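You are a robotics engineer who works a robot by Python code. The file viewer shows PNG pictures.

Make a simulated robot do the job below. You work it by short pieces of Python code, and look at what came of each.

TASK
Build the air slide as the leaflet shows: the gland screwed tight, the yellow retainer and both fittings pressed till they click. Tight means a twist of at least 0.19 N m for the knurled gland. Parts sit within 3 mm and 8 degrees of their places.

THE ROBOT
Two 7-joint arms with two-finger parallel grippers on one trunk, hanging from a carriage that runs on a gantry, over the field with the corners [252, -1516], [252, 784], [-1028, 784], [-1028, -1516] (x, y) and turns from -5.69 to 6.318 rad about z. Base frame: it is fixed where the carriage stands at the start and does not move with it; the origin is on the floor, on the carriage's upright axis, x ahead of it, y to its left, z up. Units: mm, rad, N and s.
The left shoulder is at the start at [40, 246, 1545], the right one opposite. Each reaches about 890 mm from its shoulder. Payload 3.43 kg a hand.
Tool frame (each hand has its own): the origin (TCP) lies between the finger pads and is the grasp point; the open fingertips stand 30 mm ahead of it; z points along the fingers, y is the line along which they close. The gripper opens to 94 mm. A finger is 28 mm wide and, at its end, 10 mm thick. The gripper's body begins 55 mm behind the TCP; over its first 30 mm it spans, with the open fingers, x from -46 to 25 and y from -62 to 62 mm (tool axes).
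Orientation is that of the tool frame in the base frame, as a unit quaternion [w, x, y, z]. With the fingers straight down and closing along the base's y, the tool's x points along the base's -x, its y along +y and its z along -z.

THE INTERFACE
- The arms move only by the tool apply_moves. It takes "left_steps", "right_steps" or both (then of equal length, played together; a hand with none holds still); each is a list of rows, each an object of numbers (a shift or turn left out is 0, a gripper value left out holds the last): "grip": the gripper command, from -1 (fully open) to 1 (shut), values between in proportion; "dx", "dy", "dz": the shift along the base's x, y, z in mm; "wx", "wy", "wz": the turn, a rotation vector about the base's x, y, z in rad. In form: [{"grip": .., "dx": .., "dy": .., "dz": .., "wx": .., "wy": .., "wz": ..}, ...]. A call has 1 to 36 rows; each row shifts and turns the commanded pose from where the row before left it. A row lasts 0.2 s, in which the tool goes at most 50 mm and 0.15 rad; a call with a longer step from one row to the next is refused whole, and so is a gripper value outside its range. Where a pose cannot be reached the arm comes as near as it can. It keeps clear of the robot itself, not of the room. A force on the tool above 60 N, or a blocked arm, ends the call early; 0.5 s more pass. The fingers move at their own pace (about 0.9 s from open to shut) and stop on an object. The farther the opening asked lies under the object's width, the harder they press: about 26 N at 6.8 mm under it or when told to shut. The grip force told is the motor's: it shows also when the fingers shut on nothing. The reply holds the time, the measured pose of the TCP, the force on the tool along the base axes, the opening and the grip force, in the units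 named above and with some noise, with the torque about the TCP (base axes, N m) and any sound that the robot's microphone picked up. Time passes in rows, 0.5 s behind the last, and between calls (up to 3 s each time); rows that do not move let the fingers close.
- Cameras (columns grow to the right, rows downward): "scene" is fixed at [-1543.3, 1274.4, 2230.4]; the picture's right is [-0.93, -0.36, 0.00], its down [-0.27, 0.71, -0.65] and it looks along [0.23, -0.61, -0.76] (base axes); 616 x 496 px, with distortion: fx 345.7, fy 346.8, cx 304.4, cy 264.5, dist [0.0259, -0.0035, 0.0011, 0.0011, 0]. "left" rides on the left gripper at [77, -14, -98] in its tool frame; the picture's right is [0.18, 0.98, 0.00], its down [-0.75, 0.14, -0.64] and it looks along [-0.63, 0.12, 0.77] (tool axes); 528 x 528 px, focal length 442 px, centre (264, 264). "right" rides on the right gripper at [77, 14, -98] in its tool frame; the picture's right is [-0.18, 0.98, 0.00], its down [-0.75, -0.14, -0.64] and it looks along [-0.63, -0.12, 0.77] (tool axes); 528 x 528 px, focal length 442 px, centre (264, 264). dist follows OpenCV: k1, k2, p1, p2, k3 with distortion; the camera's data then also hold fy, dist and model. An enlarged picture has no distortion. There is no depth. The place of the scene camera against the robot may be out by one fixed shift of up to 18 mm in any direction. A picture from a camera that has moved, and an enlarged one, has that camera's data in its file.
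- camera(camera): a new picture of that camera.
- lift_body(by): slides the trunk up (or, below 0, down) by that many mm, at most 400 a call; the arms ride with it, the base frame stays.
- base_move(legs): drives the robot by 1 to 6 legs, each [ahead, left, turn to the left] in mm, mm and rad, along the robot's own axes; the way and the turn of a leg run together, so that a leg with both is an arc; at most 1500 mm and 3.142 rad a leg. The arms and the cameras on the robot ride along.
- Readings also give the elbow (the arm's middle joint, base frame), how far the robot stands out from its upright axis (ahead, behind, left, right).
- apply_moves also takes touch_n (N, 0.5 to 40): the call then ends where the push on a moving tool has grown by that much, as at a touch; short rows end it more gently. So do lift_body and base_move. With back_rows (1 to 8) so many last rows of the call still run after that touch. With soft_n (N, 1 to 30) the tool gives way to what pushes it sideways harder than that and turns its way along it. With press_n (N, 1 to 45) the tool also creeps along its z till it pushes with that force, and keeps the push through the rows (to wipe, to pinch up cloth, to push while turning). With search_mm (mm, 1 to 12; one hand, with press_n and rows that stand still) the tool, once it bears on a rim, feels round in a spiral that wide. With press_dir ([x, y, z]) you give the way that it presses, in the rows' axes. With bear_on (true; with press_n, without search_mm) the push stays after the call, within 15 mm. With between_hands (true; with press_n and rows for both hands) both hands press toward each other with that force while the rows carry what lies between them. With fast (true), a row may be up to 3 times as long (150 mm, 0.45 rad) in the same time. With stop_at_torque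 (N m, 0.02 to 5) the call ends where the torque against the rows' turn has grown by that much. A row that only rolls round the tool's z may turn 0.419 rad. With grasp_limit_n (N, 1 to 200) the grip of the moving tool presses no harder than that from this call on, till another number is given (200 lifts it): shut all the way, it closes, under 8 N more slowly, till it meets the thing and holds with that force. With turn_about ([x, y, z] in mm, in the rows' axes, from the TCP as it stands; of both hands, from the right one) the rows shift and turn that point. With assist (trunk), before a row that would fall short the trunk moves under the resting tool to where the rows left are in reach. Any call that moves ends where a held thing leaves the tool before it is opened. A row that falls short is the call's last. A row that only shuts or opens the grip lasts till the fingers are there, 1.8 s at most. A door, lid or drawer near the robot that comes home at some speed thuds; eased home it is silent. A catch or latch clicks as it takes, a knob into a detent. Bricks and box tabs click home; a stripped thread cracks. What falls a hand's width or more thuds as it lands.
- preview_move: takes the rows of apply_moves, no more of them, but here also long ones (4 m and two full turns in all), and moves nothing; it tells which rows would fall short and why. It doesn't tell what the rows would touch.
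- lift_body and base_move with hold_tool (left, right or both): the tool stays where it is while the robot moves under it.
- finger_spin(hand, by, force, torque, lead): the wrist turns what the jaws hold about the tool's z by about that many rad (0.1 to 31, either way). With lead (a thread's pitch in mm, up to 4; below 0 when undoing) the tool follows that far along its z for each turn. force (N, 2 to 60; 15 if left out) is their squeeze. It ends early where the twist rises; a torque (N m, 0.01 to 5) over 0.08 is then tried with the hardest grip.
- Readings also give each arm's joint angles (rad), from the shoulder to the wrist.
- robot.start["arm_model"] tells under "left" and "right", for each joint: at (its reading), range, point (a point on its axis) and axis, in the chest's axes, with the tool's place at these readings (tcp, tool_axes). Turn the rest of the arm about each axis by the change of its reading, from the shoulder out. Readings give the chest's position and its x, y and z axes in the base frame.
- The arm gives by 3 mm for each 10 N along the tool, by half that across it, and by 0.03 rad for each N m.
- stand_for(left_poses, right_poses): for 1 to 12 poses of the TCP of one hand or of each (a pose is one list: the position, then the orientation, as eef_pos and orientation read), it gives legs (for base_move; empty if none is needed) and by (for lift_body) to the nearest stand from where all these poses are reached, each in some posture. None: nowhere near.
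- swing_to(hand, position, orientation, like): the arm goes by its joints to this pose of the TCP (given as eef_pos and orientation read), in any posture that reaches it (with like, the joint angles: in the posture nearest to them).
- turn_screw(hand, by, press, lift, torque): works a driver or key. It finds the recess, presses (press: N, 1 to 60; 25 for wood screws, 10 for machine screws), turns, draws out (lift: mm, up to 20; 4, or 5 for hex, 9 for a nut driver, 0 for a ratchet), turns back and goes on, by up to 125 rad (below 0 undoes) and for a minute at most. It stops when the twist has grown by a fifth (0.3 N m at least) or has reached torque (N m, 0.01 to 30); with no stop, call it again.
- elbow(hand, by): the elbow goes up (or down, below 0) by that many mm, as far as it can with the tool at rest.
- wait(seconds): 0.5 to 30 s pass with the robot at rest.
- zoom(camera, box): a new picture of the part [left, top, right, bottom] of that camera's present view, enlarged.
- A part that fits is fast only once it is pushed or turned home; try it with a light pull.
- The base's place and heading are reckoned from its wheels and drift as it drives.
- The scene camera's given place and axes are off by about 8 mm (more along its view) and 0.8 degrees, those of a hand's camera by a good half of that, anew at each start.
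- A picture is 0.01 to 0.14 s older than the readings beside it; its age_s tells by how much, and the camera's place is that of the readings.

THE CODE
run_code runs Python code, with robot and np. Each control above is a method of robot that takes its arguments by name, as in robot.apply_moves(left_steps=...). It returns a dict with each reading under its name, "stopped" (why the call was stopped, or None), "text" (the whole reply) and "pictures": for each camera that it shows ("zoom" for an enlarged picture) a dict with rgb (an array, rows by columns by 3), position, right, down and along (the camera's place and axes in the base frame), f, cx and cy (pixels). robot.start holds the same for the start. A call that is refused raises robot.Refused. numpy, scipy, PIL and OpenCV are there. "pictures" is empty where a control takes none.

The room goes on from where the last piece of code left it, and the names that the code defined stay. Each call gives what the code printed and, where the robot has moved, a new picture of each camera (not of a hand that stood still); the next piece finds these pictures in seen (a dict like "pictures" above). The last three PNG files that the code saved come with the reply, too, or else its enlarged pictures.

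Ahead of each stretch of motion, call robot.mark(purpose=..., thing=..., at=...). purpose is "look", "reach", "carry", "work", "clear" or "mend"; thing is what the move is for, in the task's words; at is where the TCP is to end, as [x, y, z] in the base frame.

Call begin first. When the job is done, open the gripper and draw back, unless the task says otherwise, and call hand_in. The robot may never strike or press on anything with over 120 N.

Request:
begin()

```text
The code runs in /workdir/runs/start0.
clock: 0.0
left_eef_pos: [534.6, -12.9, 1197.5]
left_orientation: [0.0, 0.001, 1.0, 0.0]
left_wrist_force: [-0.2, 0.2, 0.0]
left_wrist_torque: [-0.02, 0.0, 0.0]
left_finger_gap: 93.9
left_grasp_force: 0.0
left_joint angles: [0.553, -0.218, -0.51, 1.374, 0.25, -1.967, 0.312]
left_elbow: [234.2, 157.2, 1278.9]
right_eef_pos: [320.7, -419.7, 1208.3]
right_orientation: [0.0, 0.0, 1.0, 0.0]
right_wrist_force: [0.1, 0.0, -0.2]
right_wrist_torque: [0.0, -0.01, 0.0]
right_finger_gap: 94.1
right_grasp_force: 0.0
right_joint angles: [-0.644, 1.785, 0.276, 2.194, -1.162, -0.075, 2.278]
right_elbow: [113.7, -575.7, 1593.5]
trunk travel left (down, up): [-698.0, 83.0]
robot x, y, heading: [2.2, -3.2, 0.0]
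stands out: [583.0, 94.0, 315.0, 654.0]
chest position: [-0.8, -0.2, 1544.5]
chest axes: [[1.0, 0.0, 0.0], [0.0, 1.0, 0.0], [0.0, 0.0, 1.0]]
at 0 s; pictures: scene, right, left
```

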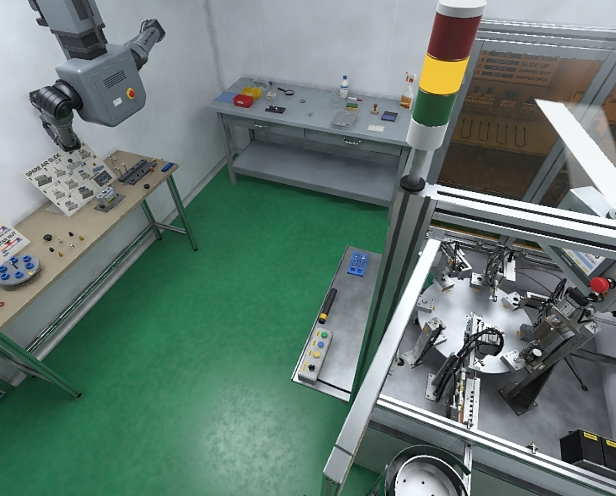

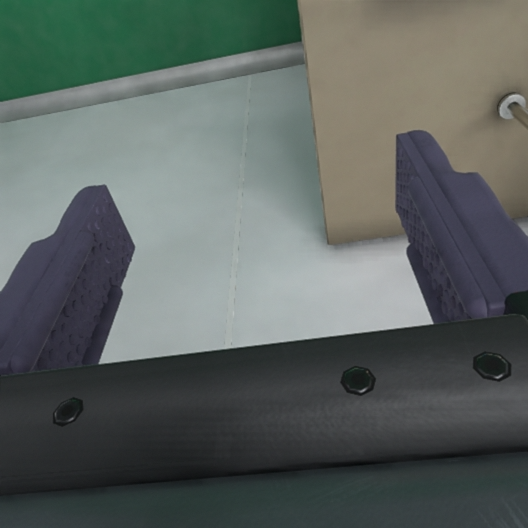

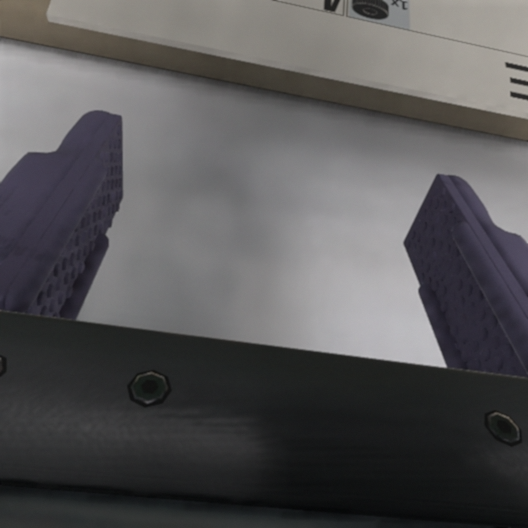

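```python
print(robot.start.keys())
print(robot.start['arm_model'])
from PIL import Image
def save(p,name):
    Image.fromarray(p['rgb']).save(name)
r=robot.zoom(camera='scene',box=[20,135,120,220]); p=r['pictures']['zoom']; print(r['text']); print({k:v for k,v in p.items() if k!='rgb'}, p['rgb'].shape); save(p,'a.png')
r=robot.zoom(camera='scene',box=[85,135,185,220]); save(r['pictures']['zoom'],'b.png')
r=robot.zoom(camera='scene',box=[0,205,100,290]); save(r['pictures']['zoom'],'c.png')
```

```text
dict_keys(['stopped', 'text', 'clock', 'left_eef_pos', 'left_orientation', 'left_wrist_force', 'left_wrist_torque', 'left_finger_gap', 'left_grasp_force', 'left_joint angles', 'left_elbow', 'right_eef_pos', 'right_orientation', 'right_wrist_force', 'right_wrist_torque', 'right_finger_gap', 'right_grasp_force', 'right_joint angles', 'right_elbow', 'trunk travel left (down, up)', 'robot x, y, heading', 'stands out', 'chest position', 'chest axes', 'pictures', 'arm_model'])
{'left': {'at': [0.55257, -0.21834, -0.50999, 1.37288, 0.24923, -1.96681, 0.31259], 'range': [[-1.15192, 2.96706], [-0.40143, 2.56563], [-2.56563, 2.56563], [0.03491, 2.51327], [-1.46608, 1.46608], [-2.00713, 2.00713], [-3.00197, 3.00197]], 'point': [[40.0, 173.2, 0.0], [40.0, 246.2, 0.0], [92.1, 224.2, -84.4], [235.1, 157.9, -264.4], [465.8, 9.9, -187.4], [534.5, -12.3, -157.2], [534.5, -12.3, -212.2]], 'axis': [[0.0, -1.0, 0.0], [0.8512, 0.0, 0.5248], [-0.5123, 0.2167, 0.831], [-0.5147, -0.8521, -0.0952], [-0.3672, 0.1187, 0.9226], [-0.3077, -0.9515, 0.0], [-0.0001, 0.0001, 1.0]], 'slides': [False, False, False, False, False, False, False], 'tcp': [534.5, -12.3, -347.2], 'tool_axes': [[-1.0, 0.0001, -0.0001], [0.0001, 1.0, -0.0001], [0.0001, -0.0001, -1.0]]}, 'right': {'at': [-0.6449, 1.78634, 0.27611, 2.19423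, -1.16204, -0.07487, 2.27713], 'range': [[-1.15192, 2.96706], [-0.40143, 2.56563], [-2.56563, 2.56563], [0.03491, 2.51327], [-1.46608, 1.46608], [-2.00713, 2.00713], [-3.00197, 3.00197]], 'point': [[40.0, -173.2, 0.0], [40.0, -246.2, 0.0], [53.1, -345.5, 17.4], [112.6, -575.3, 46.5], [325.0, -424.2, -68.1], [321.2, -419.8, -146.0], [321.2, -419.8, -201.0]], 'axis': [[0.0, -1.0, 0.0], [-0.7992, 0.0, 0.6011], [0.1286, -0.9769, 0.1709], [0.3471, 0.2058, 0.915], [0.6467, -0.759, -0.0747], [0.7612, 0.6486, -0.0003], [-0.0001, -0.0003, -1.0]], 'slides': [False, False, False, False, False, False, False], 'tcp': [321.2, -419.9, -336.0], 'tool_axes': [[-1.0, 0.0006, 0.0001], [0.0006, 1.0, -0.0003], [-0.0001, -0.0003, -1.0]]}}
5.95 times; it has an f, cx and cy of its own
{'position': array([-1543.3,  1274.4,  2230.4]), 'right': array([-0.9327, -0.3606,  0.    ]), 'down': array([-0.2735,  0.7074, -0.6517]), 'along': array([ 0.235 , -0.6078, -0.7585]), 'f': 2055.6, 'cx': 1686.9, 'cy': 762.4, 'age_s': 0.019} (500, 616, 3)
at 0 s; pictures: a.png, b.png, c.png
```

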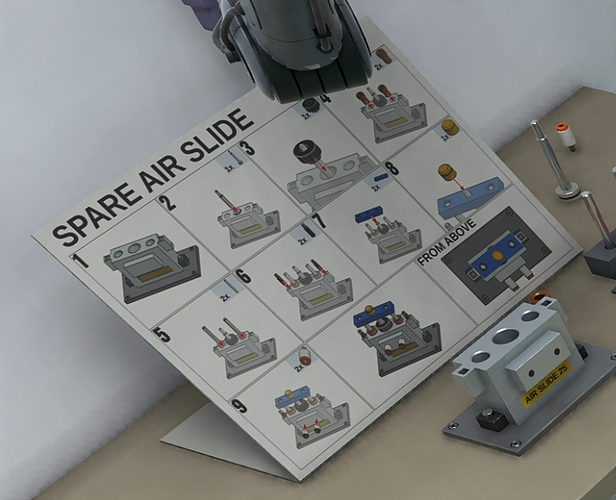

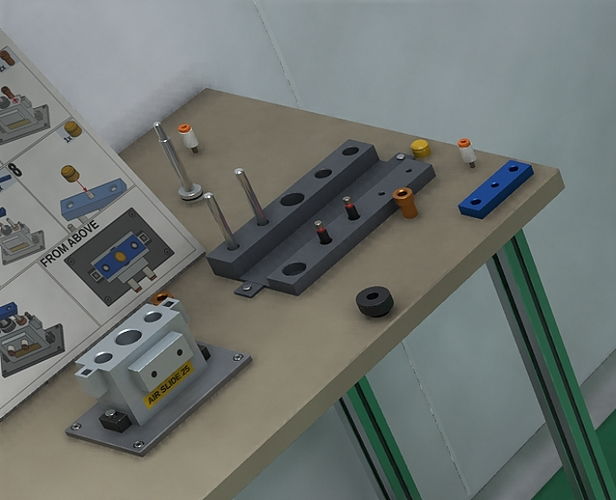

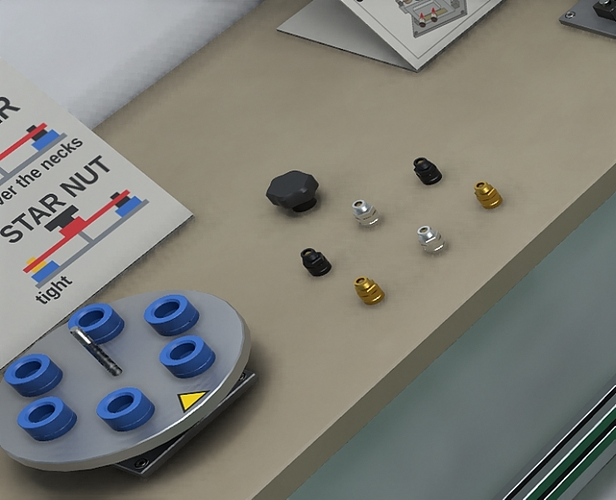

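```python
def zoom(cam,box,name=None):
    r=robot.zoom(camera=cam,box=box); p=r['pictures']['zoom']
    if name: save(p,name)
    return p
zoom('scene',[30,155,70,195],'a.png');zoom('scene',[60,140,100,180],'b.png');zoom('scene',[55,180,95,220],'c.png')
```

```text
at 0 s; pictures: a.png, b.png, c.png
```

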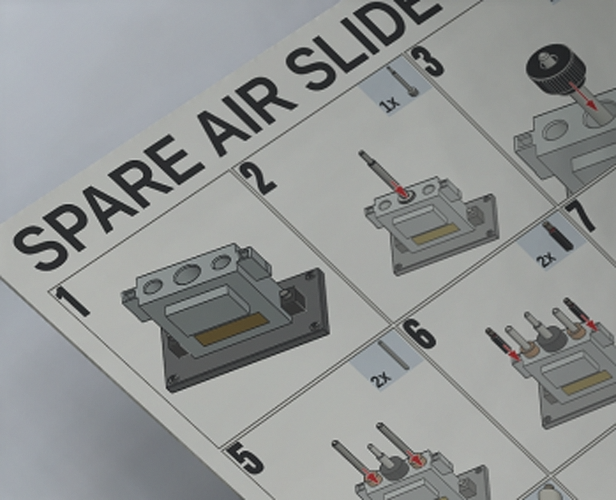

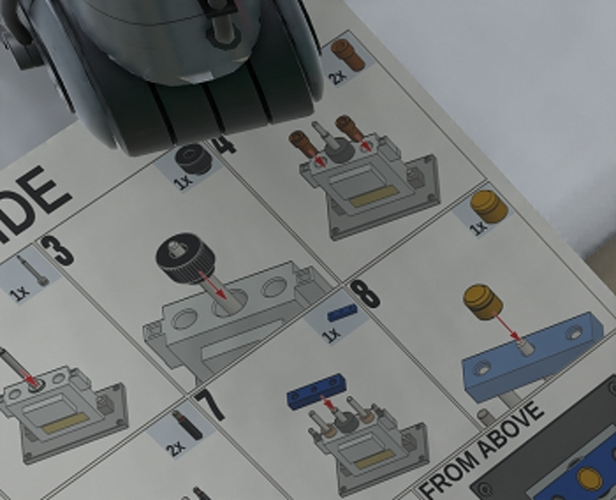

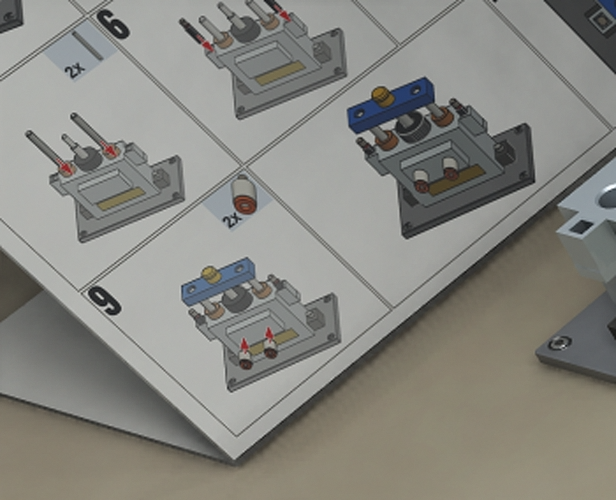

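```python
import cv2
from scipy.spatial.transform import Rotation as Rot
np.set_printoptions(precision=2,suppress=True)
def ray(p,u,v):
    f=p['f']; fy=p.get('fy',f)
    if 'dist' in p and p['dist'] is not None:
        K=np.array([[f,0,p['cx']],[0,fy,p['cy']],[0,0,1.]])
        x,y=cv2.undistortPoints(np.array([[[u,v]]],float),K,np.array(p['dist'],float))[0,0]
    else:
        x=(u-p['cx'])/f; y=(v-p['cy'])/fy
    d=np.array(p['along'])+x*np.array(p['right'])+y*np.array(p['down'])
    return np.array(p['position'],float), d/np.linalg.norm(d)
def onz(p,u,v,z):
    o,d=ray(p,u,v); return o+d*(z-o[2])/d[2]
def proj(p,X):
    q=np.array(X,float)-np.array(p['position']); M=np.array([p['right'],p['down'],p['along']]).T
    c=np.linalg.solve(M,q.T).T
    return np.stack([p['cx']+p['f']*c[...,0]/c[...,2], p['cy']+p['f']*c[...,1]/c[...,2]],-1)
def tri(obs):
    A=np.zeros((3,3)); b=np.zeros(3); R=[]
    for p,u,v in obs:
        o,d=ray(p,u,v); M=np.eye(3)-np.outer(d,d); A+=M; b+=M@o; R.append((o,M))
    X=np.linalg.solve(A,b)
    return X,[round(float(np.linalg.norm(M@(X-o))),2) for o,M in R]
S0=robot.start['pictures']
for c in S0: print(c,{k:v for k,v in S0[c].items() if k!='rgb'})
sb=zoom('scene',[85,135,185,220])
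print(tri([(sb,206,89),(S0['right'],328,244)]))
print(tri([(sb,190,191),(S0['right'],513,106)]))
s1=zoom('scene',[90,175,135,215],'a.png');s2=zoom('scene',[105,150,145,190],'b.png');s3=zoom('scene',[135,152,178,192],'c.png')
```

```text
scene {'position': array([-1543.3,  1274.4,  2230.4]), 'right': array([-0.93, -0.36,  0.  ]), 'down': array([-0.27,  0.71, -0.65]), 'along': array([ 0.23, -0.61, -0.76]), 'f': 345.7, 'cx': 304.4, 'cy': 264.5, 'fy': 346.8, 'dist': array([ 0.03, -0.  ,  0.  ,  0.  ,  0.  ]), 'model': 'radial', 'age_s': 0.019}
right {'position': array([ 245.3, -405.3, 1306.9]), 'right': array([0.18, 0.98, 0.  ]), 'down': array([ 0.75, -0.14,  0.64]), 'along': array([ 0.63, -0.12, -0.77]), 'f': 441.5, 'cx': 264.0, 'cy': 264.0, 'age_s': 0.03}
left {'position': array([ 457.7,  -27.4, 1294.3]), 'right': array([-0.18,  0.98, -0.  ]), 'down': array([0.75, 0.14, 0.64]), 'along': array([ 0.63,  0.12, -0.77]), 'f': 441.5, 'cx': 264.0, 'cy': 264.0, 'age_s': 0.044}
(array([ 603.15, -393.19,  829.11]), [14.25, 14.25])
(array([ 446.88, -189.79,  844.23]), [15.0, 15.0])
at 0 s; pictures: a.png, b.png, c.png
```

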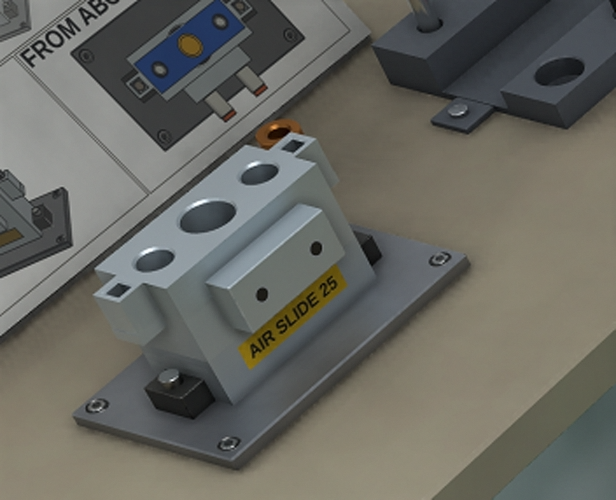

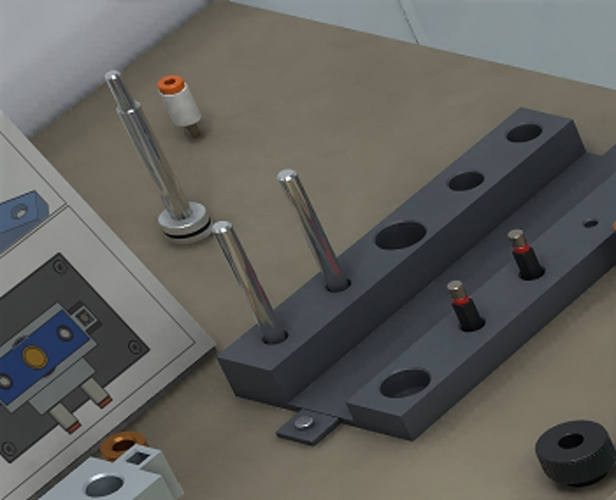

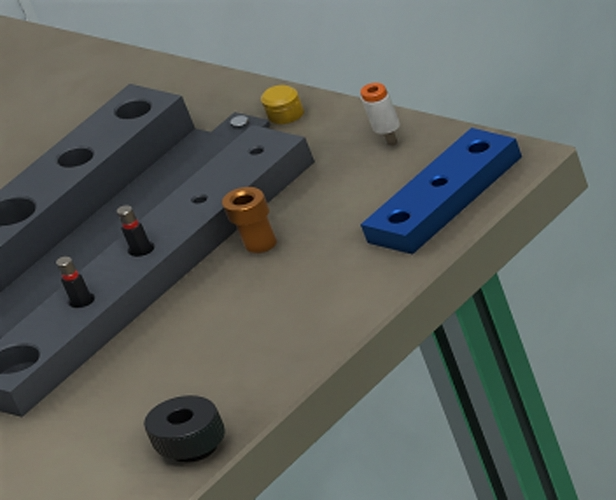

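```python
for zt in (830,):
    print('zt',zt)
    for n,(p,u,v,h) in dict(corner_far=(sb,206,89,0),corner_near=(sb,559,168,0),edge=(sb,205,498,0),piston=(sb,190,194,0),fit1=(sb,195,152,0),fit2=(sb,472,167,0),ret=(sb,421,153,0),plate=(sb,495,185,12),bush1=(sb,409,214,0),bush2=(s1,279,131,30),gland=(sb,374,297,18),rod1=(sb,232,245,25),rod2=(sb,262,221,25),d1=(sb,326,241,15),d2=(sb,354,217,15),
       bp1=(s1,75,420,6),bp2=(s1,237,462,6),bp3=(s1,468,255,6),bore=(s1,207,216,75),lf1=(s2,216,348,0)).items():
        print(n,onz(p,u,v,zt+h))
sa=zoom('scene',[20,135,120,220])
print(onz(sa,301,482,830),onz(sa,161,440,830),onz(sa,582,251,830))
print(onz(S0['right'],328,244,830),onz(S0['right'],513,106,838))
zoom('right',[400,0,528,128],'a.png');zoom('left',[264,0,528,160],'b.png');zoom('scene',[0,0,220,240],'c.png')
```

```text
zt 830
corner_far [ 579.45 -388.51  830.  ]
corner_near [  64.97 -400.83  830.  ]
edge [ 57.81 225.54 830.  ]
piston [ 440.49 -197.79  830.  ]
fit1 [ 495.68 -270.76  830.  ]
fit2 [ 163.59 -364.96  830.  ]
ret [ 239.21 -367.62  830.  ]
plate [ 101.04 -329.51  842.  ]
bush1 [ 173.61 -257.58  830.  ]
bush2 [291.69   1.91 860.  ]
gland [ 89.28 -93.73 848.  ]
rod1 [ 291.89 -108.4   855.  ]
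rod2 [ 291.26 -158.19  855.  ]
d1 [ 210.48 -163.31  845.  ]
d2 [ 210.76 -213.34  845.  ]
bp1 [254.71 201.69 836.  ]
bp2 [158.61 197.98 836.  ]
bp3 [161.57  27.84 836.  ]
bore [216.64 110.94 905.  ]
lf1 [ 344.16 -111.26  830.  ]
[341.33 309.9  830.  ] [527.04 311.9  830.  ] [ 345.55 -110.96  830.  ]
[ 618.87 -386.9   830.  ] [ 464.31 -176.14  838.  ]
at 0 s; pictures: a.png, b.png, c.png
```

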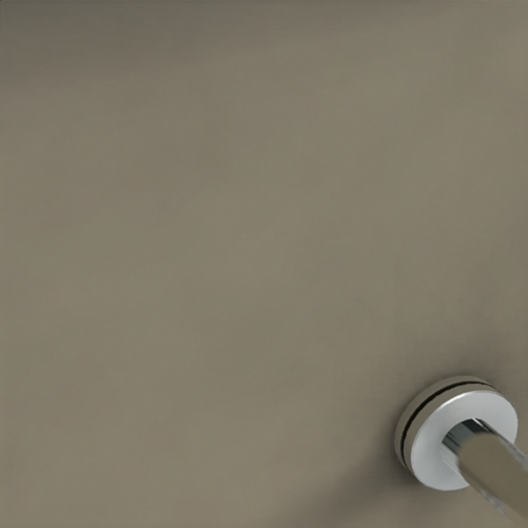

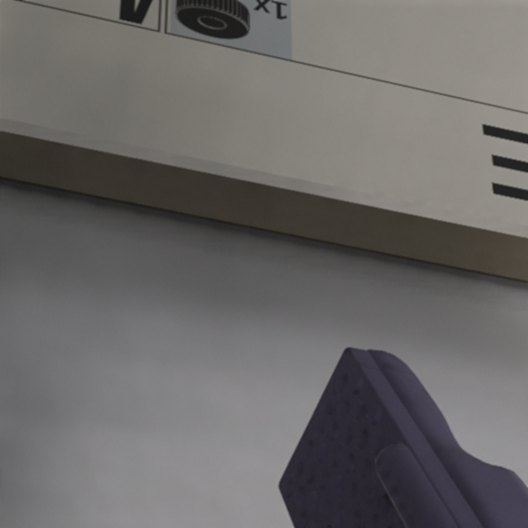

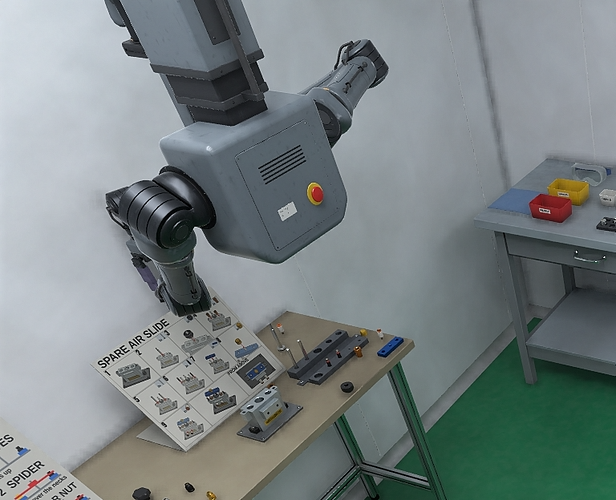

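```python
from scipy.optimize import least_squares
AM=robot.start['arm_model']
def fk(hand,q,allp=False):
    m=AM[hand]; R=np.eye(3); t=np.zeros(3); pts=[]
    for i in range(7):
        a=np.array(m['axis'][i]); a=a/np.linalg.norm(a); p=np.array(m['point'][i])
        pts.append(R@p+t)
        Ri=Rot.from_rotvec(a*(q[i]-m['at'][i])).as_matrix()
        t=R@(p-Ri@p)+t; R=R@Ri
    P=R@np.array(m['tcp'])+t; Rt=R@np.array(m['tool_axes']).T
    return (P,Rt,pts) if allp else (P,Rt)
def ik(hand,P,Rt,q0,w=0.5):
    rg=np.array(AM[hand]['range'])
    def f(q):
        p,r=fk(hand,q)
        return np.r_[p-P,300*Rot.from_matrix(r@Rt.T).as_rotvec(),w*(q-q0),w*1.5*((q-rg.mean(1))/(rg[:,1]-rg[:,0])*2)**3]
    s=least_squares(f,np.clip(q0,rg[:,0]+.02,rg[:,1]-.02),bounds=(rg[:,0]+.01,rg[:,1]-.01))
    return s.x,np.linalg.norm(s.fun[:6]),np.min(np.minimum(s.x-rg[:,0],rg[:,1]-s.x))
def axes(z,x):
    z=np.array(z,float);z/=np.linalg.norm(z);x=np.array(x,float);x-=z*(x@z);x/=np.linalg.norm(x);return np.c_[x,np.cross(z,x),z]
RD=axes([0,0,-1],[0,-1,0])
Rins=axes([1,0,-1],[-1,0,-1]); Rpk=axes([0,1,-1],[0,1,1]); Rpk2=axes([0,-1,-1],[0,-1,1]);Rpk3=axes([-1,0,-1],[-1,0,1]);Rpk4=axes([1,0,-1],[1,0,1])
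Rins2=axes([.866,0,-.5],[0,0,1]); Rpk5=axes([0,.5,-.866],[0,-1,0]);Rpk6=axes([.5,0,-.866],[-1,0,0])
poses=dict(piston=([460,-180,930],RD),pistonup=([460,-180,1080],RD),body=([235,120,950],RD),bodyup=([235,170,1060],RD),gland=([110,-85,865],RD),plate=([120,-320,865],RD),ret=([260,-360,865],RD),
 f1=([520,-270,875],Rpk),f1b=([520,-250,875],Rpk2),f1d=([520,-250,875],Rpk4),f1e=([520,-250,875],Rpk5),f1f=([520,-250,875],Rpk6),f2=([185,-370,875],Rpk),f2b=([185,-350,875],Rpk2),f2c=([200,-360,875],Rpk3),f2e=([200,-360,875],Rpk5),ins=([160,120,895],Rins),ins2=([160,120,895],Rins2))
q0=np.array(AM['right']['at'])
for ch in ([-130,130,1400],[-100,150,1450],[-200,150,1330]):
    print(ch)
    for n,(P,Rt) in poses.items():
        q,e,mg=ik('right',np.array(P)-ch,Rt,np.r_[q0[:6],0.7]); print('  ',n,q,round(e,1),round(mg,2),fk('right',q,True)[2][3]+ch)
print(robot.start['right_eef_pos'],robot.start['right_orientation'],S0['right']['right'].tolist(),S0['right']['position'].tolist())
```

```text
[-130, 130, 1400]
   piston [-1.14  2.56  0.34  1.65 -0.44  0.22  1.02] 115.3 0.01 [ 184.22 -294.78 1493.03]
   pistonup [-1.14  2.56  0.64  1.49 -0.86  0.39  0.89] 29.6 0.01 [ 186.53 -287.9  1498.96]
   body [-1.14  2.56  0.69  2.27 -0.59 -0.09  1.46] 181.4 0.01 [ 186.73 -286.92 1500.08]
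   bodyup [-1.14  2.56  0.99  2.29 -0.8   0.03  1.63] 163.3 0.01 [ 186.96 -281.71 1507.88]
   gland [ 0.25  0.83 -0.99  2.02 -1.36 -0.91  0.82] 0.0 0.11 [ -11.68 -349.19 1164.8 ]
   plate [-0.32  1.25 -0.36  1.86 -0.97 -0.48  0.15] 0.0 0.5 [ -99.25 -434.68 1280.75]
   ret [-1.14  2.24 -0.01  1.76 -0.27  0.06  0.69] 68.9 0.01 [ 114.6  -381.48 1459.2 ]
   f1 [-1.14  2.44  0.05  1.46  0.26  0.6  -1.98] 212.9 0.01 [ 159.88 -332.77 1479.96]
   f1b [-1.14  2.56  0.36  1.66 -0.79 -0.17  0.88] 244.4 0.01 [ 184.42 -294.31 1493.35]
   f1d [-1.14  2.56  0.07  1.7   0.09 -0.34 -0.62] 159.2 0.01 [ 180.76 -301.7  1489.54]
   f1e [-1.14  2.56  0.06  1.49  0.13  0.49  1.16] 187.8 0.01 [ 180.59 -302.   1489.44]
   f1f [ 0.52  0.45 -0.31  0.94 -0.58 -0.7   0.74] 0.0 0.86 [  89.39 -256.23 1147.12]
   f2 [-1.14  1.84 -0.02  1.55 -0.1   0.78 -2.75] 71.7 0.01 [   2.86 -443.39 1408.11]
   f2b [-1.14  2.38  0.03  2.06 -0.78 -0.51  1.05] 128.8 0.01 [ 146.34 -349.54 1473.73]
   f2c [-1.14  2.5  -0.07  1.73 -0.56  0.62  2.35] 135.6 0.01 [ 168.91 -320.22 1484.13]
   f2e [ 0.2   1.17 -0.64  1.23 -1.17  0.27 -0.24] 0.0 0.29 [ -34.97 -420.64 1258.49]
   ins [-1.14  2.56  0.37  2.5  -0.11 -0.87  2.6 ] 247.9 0.01 [ 184.49 -294.14 1493.47]
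   ins2 [-1.14  2.56  0.35  2.5   0.01 -1.   -0.69] 273.8 0.01 [ 184.31 -294.56 1493.18]
[-100, 150, 1450]
   piston [-1.14  2.56  0.23  1.71 -0.33  0.17  1.03] 134.1 0.01 [ 212.94 -277.57 1541.36]
   pistonup [-1.14  2.56  0.48  1.57 -0.68  0.34  0.95] 29.2 0.01 [ 215.5  -271.44 1545.54]
   body [-1.14  2.56  0.56  2.3  -0.49 -0.16  1.41] 197.9 0.01 [ 216.05 -269.72 1547.1 ]
   bodyup [-1.14  2.56  0.85  2.34 -0.71 -0.06  1.59] 168.8 0.01 [ 217.09 -263.89 1554.13]
   gland [-0.15  0.78 -0.67  1.94 -1.06 -1.02  0.31] 0.0 0.41 [ -73.46 -320.93 1194.95]
   plate [-0.41  1.2  -0.38  1.73 -0.8  -0.46 -0.03] 0.0 0.66 [ -86.34 -407.43 1315.17]
   ret [ 0.18  0.99 -0.55  1.26 -1.08 -0.45 -0.21] 0.0 0.38 [   2.45 -370.55 1258.77]
   f1 [-1.14  2.37  0.04  1.52  0.21  0.56 -2.09] 237.2 0.01 [ 173.72 -332.53 1522.54]
   f1b [-1.14  2.56  0.27  1.71 -0.71 -0.19  0.91] 260.8 0.01 [ 213.38 -276.65 1541.87]
   f1d [-1.14  2.56 -0.    1.75  0.13 -0.36 -0.62] 192.1 0.01 [ 209.64 -283.61 1538.94]
   f1e [-1.14  2.51  0.02  1.55  0.13  0.44  1.09] 213.6 0.01 [ 202.6  -294.78 1535.73]
   f1f [ 0.46  0.46 -0.31  0.87 -0.5  -0.59  0.66] 0.0 0.83 [ 102.25 -237.79 1186.63]
   f2 [-1.14  1.73 -0.04  1.55 -0.16  0.72 -2.88] 103.6 0.01 [   0.75 -430.87 1443.44]
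   f2b [-0.01  0.9  -0.65  1.58 -0.94 -1.46  0.03] 0.0 0.52 [ -36.7  -349.45 1224.03]
   f2c [ 0.98  0.44 -2.56  0.42 -1.32  0.89  1.58] 2.3 0.01 [ 186.17 -225.66 1254.1 ]
   f2e [ 0.21  1.11 -0.73  1.05 -1.11  0.32 -0.38] 0.0 0.35 [  -1.93 -389.54 1287.78]
   ins [-0.6  -0.02 -0.75  1.77  0.79 -0.33 -0.16] 0.0 0.39 [-231.28  -69.34 1157.29]
   ins2 [-1.14  2.56  0.27  2.5   0.06 -0.96 -0.71] 305.0 0.01 [ 213.38 -276.66 1541.87]
[-200, 150, 1330]
   piston [-1.14  2.56  0.45  1.46 -0.56  0.36  0.93] 108.1 0.01 [ 115.23 -272.21 1424.91]
   pistonup [-1.14  2.56  0.78  1.27 -1.03  0.47  0.7 ] 52.4 0.01 [ 117.   -265.15 1432.32]
   body [-1.14  2.56  0.83  2.14 -0.74  0.03  1.44] 140.2 0.01 [ 117.07 -264.23 1433.62]
   bodyup [-1.14  2.56  1.13  2.14 -0.96  0.16  1.56] 134.7 0.01 [ 116.44 -259.92 1441.89]
   gland [-1.14  2.56  0.28  2.26 -0.44 -0.23  1.26] 56.1 0.01 [ 113.53 -276.32 1422.06]
   plate [ 0.02  1.3  -0.44  1.83 -1.23 -0.37  0.26] 0.0 0.24 [-129.77 -419.21 1227.59]
   ret [-1.14  2.43 -0.02  1.58 -0.24  0.29  0.82] 34.1 0.01 [  85.28 -318.74 1407.81]
   f1 [-1.14  2.48  0.09  1.3   0.28  0.71 -1.87] 206.9 0.01 [  98.51 -300.79 1414.01]
   f1b [-1.14  2.56  0.45  1.52 -0.86 -0.14  0.76] 233.0 0.01 [ 115.21 -272.28 1424.85]
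   f1d [-1.14  2.56  0.14  1.54  0.05 -0.23 -0.61] 131.5 0.01 [ 111.74 -279.92 1420.23]
   f1e [-1.14  2.56  0.12  1.32  0.1   0.63  1.19] 180.2 0.01 [ 111.55 -280.28 1420.08]
   f1f [ 0.79  0.38 -0.21  0.66 -0.6  -0.76  0.56] 0.0 0.62 [  86.56 -217.01 1129.12]
   f2 [-1.14  1.98  0.01  1.41  0.01  0.95 -2.54] 48.4 0.01 [ -24.2  -406.89 1357.74]
   f2b [-1.14  2.56  0.1   1.94 -0.89 -0.33  1.14] 77.0 0.01 [ 111.25 -280.83 1419.86]
   f2c [-1.14  2.56 -0.02  1.55 -0.68  0.8   2.25] 110.7 0.01 [ 109.37 -284.05 1418.83]
   f2e [ 0.64  1.16 -0.9   1.08 -1.35  0.32 -0.24] 0.0 0.12 [ -50.47 -397.07 1215.04]
   ins [-0.4  -0.13 -0.77  2.01  1.03 -0.65 -0.54] 0.0 0.27 [-269.15  -31.38 1014.37]
   ins2 [-1.14  2.56  0.43  2.49 -0.03 -1.1  -0.67] 203.2 0.01 [ 115.03 -272.76 1424.48]
[320.7, -419.7, 1208.3] [0.0, 0.0, 1.0, 0.0] [0.1848, 0.9828, 0.0005] [245.3, -405.3, 1306.9]
at 0 s; pictures: none, as the robot has not moved
```

```python
qn=np.array([0,0.6,-0.5,1.7,-0.5,-0.8,0.3])
for ch in ([-130,130,1400],[-130,230,1380],[-200,200,1300]):
    print(ch)
    for n,(P,Rt) in poses.items():
        best=None
        for q7 in (-2,0,2):
            q,e,mg=ik('right',np.array(P)-ch,Rt,np.r_[qn[:6],q7])
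            if best is None or (e-mg)<best[1]-best[2]: best=(q,e,mg)
        q,e,mg=best;print('  ',n,q,round(e,1),round(mg,2),(fk('right',q,True)[2][3]+ch).round())
```

```text
[-130, 130, 1400]
   piston [ 0.5   0.06  0.13  1.15 -0.12 -1.66 -1.59] 0.0 0.35 [ 100. -140. 1119.]
   pistonup [ 1.55  0.63 -1.72  1.17 -1.41  0.05  0.54] 0.0 0.05 [ 201. -292. 1390.]
   body [ 1.25  0.21 -1.78  1.69 -1.33 -0.34  1.48] 0.0 0.14 [ 229. -155. 1288.]
   bodyup [ 1.58  0.06 -1.82  1.78 -1.33 -0.04  1.72] 0.0 0.14 [ 250. -106. 1397.]
   gland [-0.56  0.1  -0.16  2.11  0.11 -1.54 -1.49] 0.0 0.4 [-245. -145. 1098.]
   plate [-0.02  1.37 -0.77  1.88 -0.85 -0.41  0.23] 0.0 0.62 [ -70. -444. 1310.]
   ret [ 0.51  1.12 -0.96  1.39 -1.11 -0.32  0.06] 0.0 0.36 [   9. -410. 1259.]
   f1 [ 0.94  0.3   0.95  0.18 -0.   -1.45  0.9 ] 65.2 0.14 [ 176. -241. 1229.]
   f1b [ 0.94  0.07 -0.87  0.18 -0.   -1.23 -1.14] 18.7 0.14 [ 196. -117. 1216.]
   f1d [ 0.73  0.76 -1.24  1.09 -0.18 -0.34 -1.75] 0.0 1.06 [  94. -328. 1208.]
   f1e [ 0.96  0.25  0.71  0.18 -0.   -1.32 -2.13] 35.8 0.14 [ 188. -220. 1234.]
   f1f [ 0.68  0.61 -0.77  0.93 -0.62 -0.5   1.14] 0.0 0.85 [ 109. -291. 1187.]
   f2 [ 0.48  1.1  -1.02  0.86 -1.29  0.69  2.64] 0.0 0.18 [   7. -406. 1250.]
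   f2b [-0.17  0.88 -0.56  1.78  0.15 -1.64 -1.03] 0.0 0.37 [-102. -367. 1170.]
   f2c [ 1.17  0.51 -2.48  0.65 -1.41  0.77  1.61] 0.0 0.05 [ 181. -265. 1258.]
   f2e [ 0.4   1.25 -0.99  1.28 -1.01  0.39 -0.13] 0.0 0.46 [ -23. -429. 1285.]
   ins [-0.49 -0.02 -0.88  1.85  0.98 -0.47 -0.26] 0.0 0.38 [-231.  -86. 1092.]
   ins2 [-0.69 -0.15 -0.66  1.79  0.62 -0.01  2.86] 0.0 0.14 [-281.  -46. 1128.]
[-130, 230, 1380]
   piston [ 0.56  0.16  0.28  1.09 -0.19 -1.67 -1.7 ] 0.0 0.33 [ 113.  -79. 1114.]
   pistonup [ 1.59  0.75 -1.73  1.04 -1.45  0.08  0.3 ] 0.0 0.02 [ 179. -224. 1379.]
   body [ 1.28  0.51 -1.76  1.92 -1.34 -0.35  1.39] 0.0 0.13 [ 206. -155. 1285.]
   bodyup [ 1.64  0.36 -1.82  2.04 -1.34 -0.05  1.67] 0.0 0.13 [ 238. -106. 1395.]
   gland [ 0.22  1.16 -0.96  2.1  -1.12 -0.7   0.61] 0.0 0.35 [ -39. -317. 1230.]
   plate [-0.1   1.53 -0.73  1.73 -0.75 -0.16  0.1 ] 0.0 0.72 [ -71. -354. 1342.]
   ret [ 0.58  1.17 -0.98  1.15 -1.11 -0.16 -0.17] 0.0 0.35 [   9. -319. 1260.]
   f1 [ 0.96  0.42  0.95  0.18 -0.   -1.51  0.85] 92.9 0.14 [ 165. -178. 1224.]
   f1b [ 0.96  0.21 -0.81  0.18  0.   -1.15 -1.27] 15.7 0.14 [ 197.  -64. 1204.]
   f1d [ 0.75  0.85 -1.19  0.97 -0.25 -0.14 -1.79] 0.0 0.93 [  85. -252. 1208.]
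   f1e [ 0.98  0.38  0.73  0.18 -0.   -1.38 -2.21] 59.0 0.14 [ 178. -160. 1228.]
   f1f [ 0.56  0.44  0.08  0.78 -0.61 -0.75  0.34] 0.0 0.74 [  99. -161. 1138.]
   f2 [ 0.93  1.02 -2.09  0.51 -0.81  1.4   2.87] 0.0 0.14 [  63. -290. 1247.]
   f2b [-0.22  0.93 -0.17  1.66 -0.87 -1.44 -0.35] 0.0 0.57 [-106. -285. 1172.]
   f2c [ 0.68  0.61  0.38  0.24 -1.16 -1.92  0.49] 0.0 0.08 [ 103. -221. 1188.]
   f2e [ 0.85  1.22 -1.56  0.89 -1.05  0.71 -0.33] 0.0 0.41 [  21. -323. 1283.]
   ins [-0.47  0.32 -0.87  2.09  0.98 -0.64 -0.11] 0.0 0.42 [-221. -101. 1078.]
   ins2 [-0.8  -0.01 -0.47  2.02  0.45 -0.13  2.93] 0.0 0.07 [-313.    3. 1124.]
[-200, 200, 1300]
   piston [ 0.98  0.25  0.2   0.59 -0.96 -1.6  -0.93] 0.0 0.4 [ 128. -138. 1143.]
   pistonup [ 1.81  0.33 -2.37  0.58 -1.35  0.72  0.24] 0.0 0.12 [ 164. -134. 1355.]
   body [ 1.54  0.39 -1.79  1.78 -1.35 -0.08  1.39] 0.0 0.12 [ 164. -148. 1283.]
   bodyup [ 1.84  0.26 -1.81  1.8  -1.35  0.21  1.54] 0.0 0.12 [ 165. -104. 1381.]
   gland [-0.33  0.07  0.03  2.22  0.24 -1.9  -1.8 ] 0.0 0.11 [-240.  -72.  970.]
   plate [ 0.14  1.48 -0.62  1.8  -1.13 -0.19  0.22] 0.0 0.34 [-128. -382. 1257.]
   ret [ 0.93  1.12 -1.14  1.14 -1.32 -0.17 -0.06] 0.0 0.15 [ -13. -339. 1207.]
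   f1 [ 1.1   0.38  0.89  0.18 -0.   -1.54  0.98] 100.6 0.14 [ 122. -194. 1179.]
   f1b [ 1.1   0.16 -0.8   0.18 -0.   -1.24 -1.34] 34.5 0.14 [ 151.  -79. 1166.]
   f1d [ 0.95  0.77 -1.19  0.91 -0.44 -0.2  -1.78] 0.0 0.87 [  61. -262. 1158.]
   f1e [ 1.12  0.33  0.65  0.18  0.   -1.43 -2.09] 71.5 0.14 [ 134. -174. 1186.]
   f1f [ 0.78  0.35  0.11  0.68 -0.53 -0.92  0.23] 0.0 0.64 [  86. -166. 1098.]
   f2 [ 1.26  1.04 -2.16  0.67 -1.14  1.29  2.76] 0.0 0.24 [  19. -325. 1224.]
   f2b [-0.16  0.81 -0.13  1.81  0.01 -1.7  -1.33] 0.0 0.31 [-166. -288. 1061.]
   f2c [ 0.98  0.6   0.27  0.04 -1.06 -2.    0.48] 11.2 0.01 [  86. -243. 1171.]
   f2e [ 1.06  1.21 -1.48  0.97 -1.29  0.58 -0.29] 0.0 0.17 [ -29. -352. 1230.]
   ins [-0.41 -0.04 -0.73  2.18  1.07 -0.76 -0.61] 0.0 0.34 [-273.  -11.  981.]
   ins2 [-0.58 -0.04 -0.64  2.14  0.7  -0.4   2.75] 0.0 0.25 [-325.  -15. 1004.]
at 0 s; pictures: none, as the robot has not moved
```

```python
o,d=ray(S0['scene'],110,127); print('trunk bottom',o+d*(-80-o[0])/d[0])
CAM0={}
def quat2R(q): return Rot.from_quat([q[1],q[2],q[3],q[0]]).as_matrix()
def R2quat(R):
    q=Rot.from_matrix(R).as_quat(); return [float(q[3]),float(q[0]),float(q[1]),float(q[2])]
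for h in ('left','right'):
    R=quat2R(robot.start[h+'_orientation']);P=np.array(robot.start[h+'_eef_pos']);p=S0[h]
    CAM0[h]=(R.T@(p['position']-P),R.T@np.c_[p['right'],p['down'],p['along']]); print(CAM0[h][0],CAM0[h][1].round(4).tolist())
T=np.array([235,120,925.])
for ch in ([-160,150,1400],):
  for az in (30,45,60,75):
    for el in (20,30):
      for D in (420,):
        a=np.radians(az);e=np.radians(el);hd=np.array([np.cos(a),-np.sin(a),0])
        C=T-D*(hd*np.cos(e)-np.array([0,0,1])*np.sin(e))
        t=np.radians(40-el+20); a2=a+np.radians(8);h2=np.array([np.cos(a2),-np.sin(a2),0])
        Rt=axes(h2*np.sin(t)+np.array([0,0,-1])*np.cos(t),-h2); P=C-Rt@CAM0['left'][0]
        q,er,mg=ik('left',P-ch,Rt,np.array([0,0.4,-0.5,1.9,0.2,-1.2,0.3]))
        print(az,el,C.round(),P.round(),q,round(er,1),round(mg,2),(fk('left',q,True)[2][3]+ch).round())
```

```text
trunk bottom [ -80.    112.67 1378.74]
[ 76.87 -14.65 -96.8 ] [[0.1838, -0.7534, -0.6313], [0.9829, 0.1409, 0.118], [0.0001, -0.6422, 0.7665]]
[ 75.4  14.4 -98.6] [[-0.1848, -0.7536, -0.6308], [0.9828, -0.142, -0.1182], [-0.0005, -0.6418, 0.7669]]
30 20 [-107.  317. 1069.] [  -2.  254. 1044.] [ 0.3   0.79 -2.15  2.5   1.46 -0.72 -0.2 ] 48.2 0.01 [ -60.  618. 1149.]
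30 30 [ -80.  302. 1135.] [  20.  243. 1090.] [-0.39  0.2  -0.51  2.5  -1.46 -1.59  1.34] 85.4 0.01 [-222.  448. 1080.]
45 20 [ -44.  399. 1069.] [  41.  311. 1044.] [-0.72  0.09  0.38  2.5  -1.46 -0.59  0.47] 41.5 0.01 [-320.  438. 1128.]
45 30 [ -22.  377. 1135.] [  59.  294. 1090.] [-0.29  0.3  -0.59  2.5   1.46 -1.86 -1.66] 77.1 0.01 [-190.  481. 1078.]
60 20 [  38.  462. 1069.] [  97.  355. 1044.] [-0.1   1.56 -0.68  2.5  -0.4  -0.22  0.88] 0.0 0.01 [ -98.  735. 1376.]
60 30 [  53.  435. 1135.] [ 110.  334. 1090.] [-0.39 -0.39  0.05  2.5   0.42 -2.   -1.79] 41.5 0.01 [-210.  268. 1098.]
75 20 [ 133.  501. 1069.] [ 162.  383. 1044.] [ 0.14  1.34 -0.55  2.23 -0.9   0.08  0.73] 0.0 0.28 [ -81.  723. 1312.]
75 30 [ 141.  471. 1135.] [ 169.  359. 1090.] [ 0.62  1.25 -0.79  2.35 -1.18 -0.04  1.04] 0.0 0.17 [ -28.  711. 1309.]
at 0 s; pictures: none, as the robot has not moved
```

```python
o,d=ray(sa,31,235); print('leaflet top',o+d*(310-o[1])/d[1])
robot.mark(purpose='reach',thing='piston rod (stand for the bench)',at=[160,-290,1208])
r=robot.base_move(legs=[[-160,130,0]]); print(r['text']); last=r
```

```text
leaflet top [ 499.35  310.   1087.19]
clock: 1.8
left_eef_pos: [379.9, 118.1, 1197.5]
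left_orientation: [0.0, 0.001, 1.0, 0.0]
left_wrist_force: [-0.2, -0.1, 0.1]
left_wrist_torque: [0.04, 0.02, 0.01]
left_finger_gap: 93.9
left_grasp_force: 0.0
left_joint angles: [0.553, -0.218, -0.51, 1.374, 0.25, -1.967, 0.312]
left_elbow: [79.7, 285.6, 1281.5]
right_eef_pos: [166.5, -290.2, 1210.6]
right_orientation: [0.0, 0.0, 1.0, 0.0]
right_wrist_force: [-0.4, -0.4, 0.1]
right_wrist_torque: [0.01, 0.01, -0.01]
right_finger_gap: 94.1
right_grasp_force: 0.0
right_joint angles: [-0.644, 1.785, 0.276, 2.194, -1.162, -0.075, 2.278]
right_elbow: [-42.3, -445.9, 1593.9]
trunk travel left (down, up): [-698.0, 83.0]
robot x, y, heading: [-158.1, 133.5, -0.003]
stands out: [583.0, 94.0, 315.0, 654.0]
chest position: [-156.5, 130.2, 1546.2]
chest axes: [[1.0, 0.0, -0.0001], [0.0, 1.0, 0.0001], [0.0001, -0.0001, 1.0]]
at 2 s; pictures: scene, right, left
```

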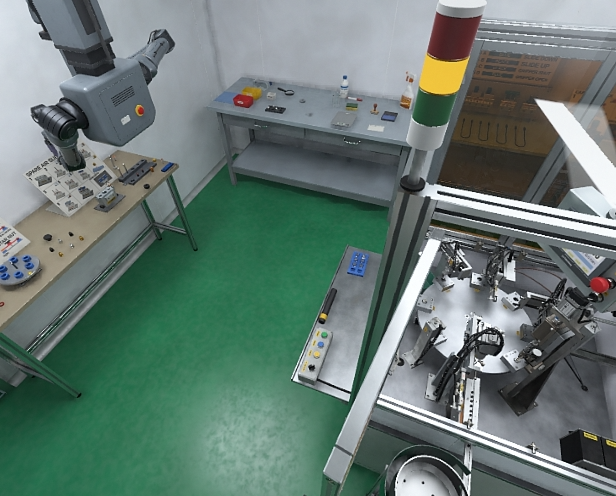

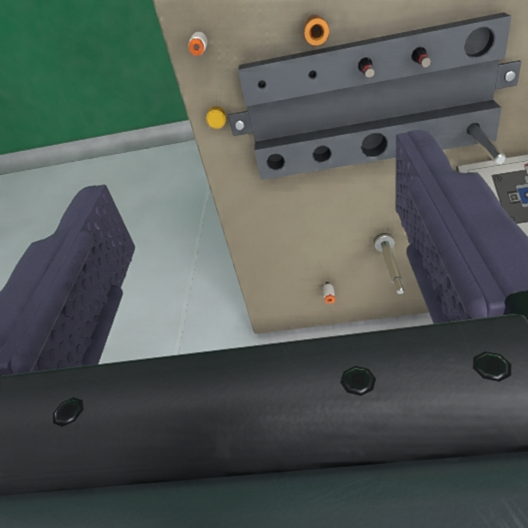

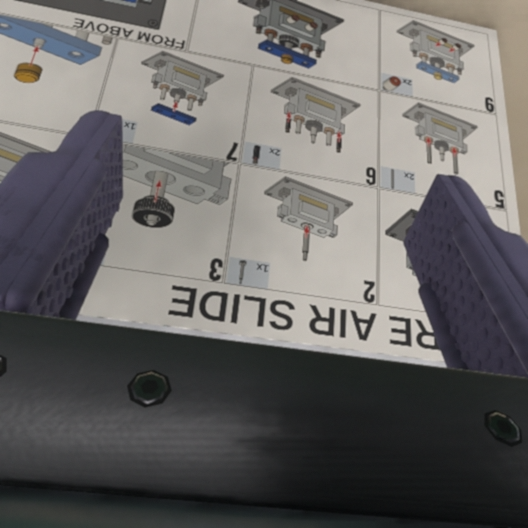

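```python
import time
t=time.time()
ps=[robot.camera(camera='right') for i in range(8)]
print(time.time()-t, ps[0].keys(), ps[0]['text'])
for r in ps: p=r['pictures']['right']; print(p['position'],p['along'].tolist(),p['right'].tolist())
def zrot(cam,box,name):
    p=zoom(cam,box); Image.fromarray(p['rgb'][::-1,::-1]).save(name); return p
zrot('left',[225,0,385,170],'a.png');zrot('left',[370,0,520,190],'b.png');zrot('left',[0,0,240,240],'c.png')
```

```text
1.974733829498291 dict_keys(['stopped', 'text', 'taken', 'pictures']) taken
[  88.4 -275.1 1306.5] [0.6314, -0.1196, -0.7661] [0.1849, 0.9828, -0.0011]
[  88.4 -275.1 1306.5] [0.6314, -0.1196, -0.7661] [0.1849, 0.9828, -0.0011]
[  88.4 -275.1 1306.5] [0.6314, -0.1196, -0.7661] [0.1849, 0.9828, -0.0011]
[  88.4 -275.1 1306.5] [0.6314, -0.1196, -0.7661] [0.1849, 0.9828, -0.0011]
[  88.4 -275.1 1306.5] [0.6314, -0.1196, -0.7661] [0.1849, 0.9828, -0.0011]
[  88.4 -275.1 1306.5] [0.6314, -0.1196, -0.7661] [0.1849, 0.9828, -0.0011]
[  88.4 -275.1 1306.5] [0.6314, -0.1196, -0.7661] [0.1849, 0.9828, -0.0011]
[  88.4 -275.1 1306.5] [0.6314, -0.1196, -0.7661] [0.1849, 0.9828, -0.0011]
at 2 s; pictures: a.png, b.png, c.png
```

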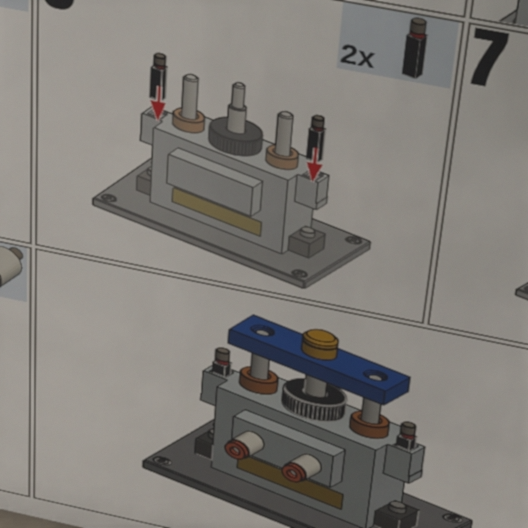

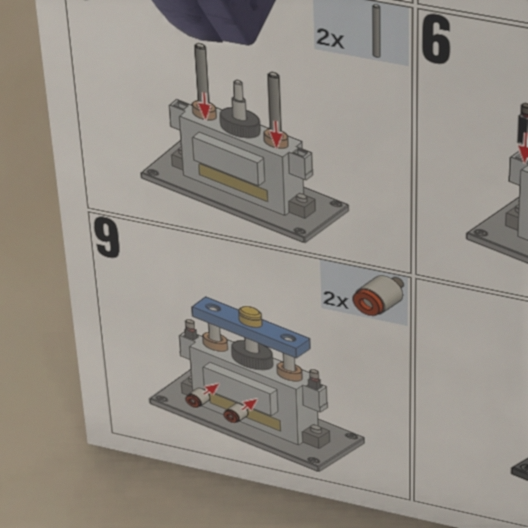

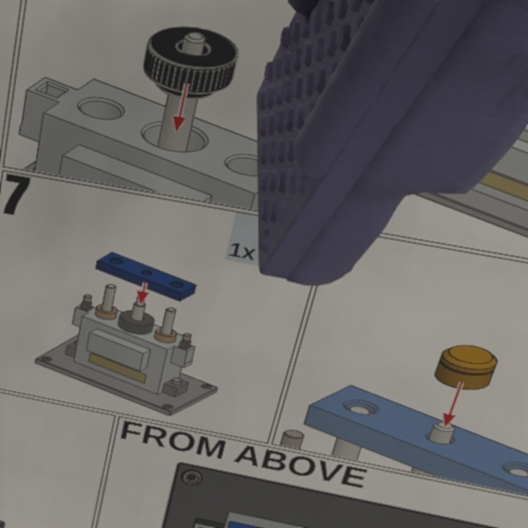

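```python
V={}
def snap(cam,key,n=4,rows=3):
    s=528//n; img=np.zeros((528*rows,528*n,3),np.uint8); cs=[]
    for j in range(rows):
        for i in range(n):
            p=zoom(cam,[i*s,j*s,(i+1)*s,(j+1)*s]); img[j*528:(j+1)*528,i*528:(i+1)*528]=p['rgb']; cs.append([p['f'],p['cx']+i*528,p['cy']+j*528])
    cs=np.array(cs); assert np.ptp(cs,axis=0).max()<0.5,cs
    P=dict(p); P['rgb']=img; P['f'],P['cx'],P['cy']=cs.mean(0); P['cam']=cam; V[key]=P; return P
a=snap('right','r1'); b=snap('left','l1')
print({k:v for k,v in a.items() if k!='rgb'});print({k:v for k,v in b.items() if k!='rgb'})
def crop(key,box,name,sc=1):
    im=Image.fromarray(V[key]['rgb']).crop(box); im=im.resize((int(im.width*sc),int(im.height*sc)),Image.LANCZOS); im.save(name)
crop('r1',(700,0,2112,760),'a.png'); crop('r1',(950,850,1750,1400),'b.png'); zoom('right',[352,25,440,113],'c.png')
```

```text
{'position': array([  88.4, -275.1, 1306.5]), 'right': array([ 0.18,  0.98, -0.  ]), 'down': array([ 0.75, -0.14,  0.64]), 'along': array([ 0.63, -0.12, -0.77]), 'f': np.float64(1766.0), 'cx': np.float64(1056.0), 'cy': np.float64(1056.0), 'age_s': 0.048, 'cam': 'right'}
{'position': array([ 303.4,  103.6, 1294.8]), 'right': array([-0.18,  0.98,  0.  ]), 'down': array([0.75, 0.14, 0.64]), 'along': array([ 0.63,  0.12, -0.77]), 'f': np.float64(1766.0), 'cx': np.float64(1056.0), 'cy': np.float64(1056.0), 'age_s': 0.03, 'cam': 'left'}
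at 2 s; pictures: a.png, b.png, c.png
```

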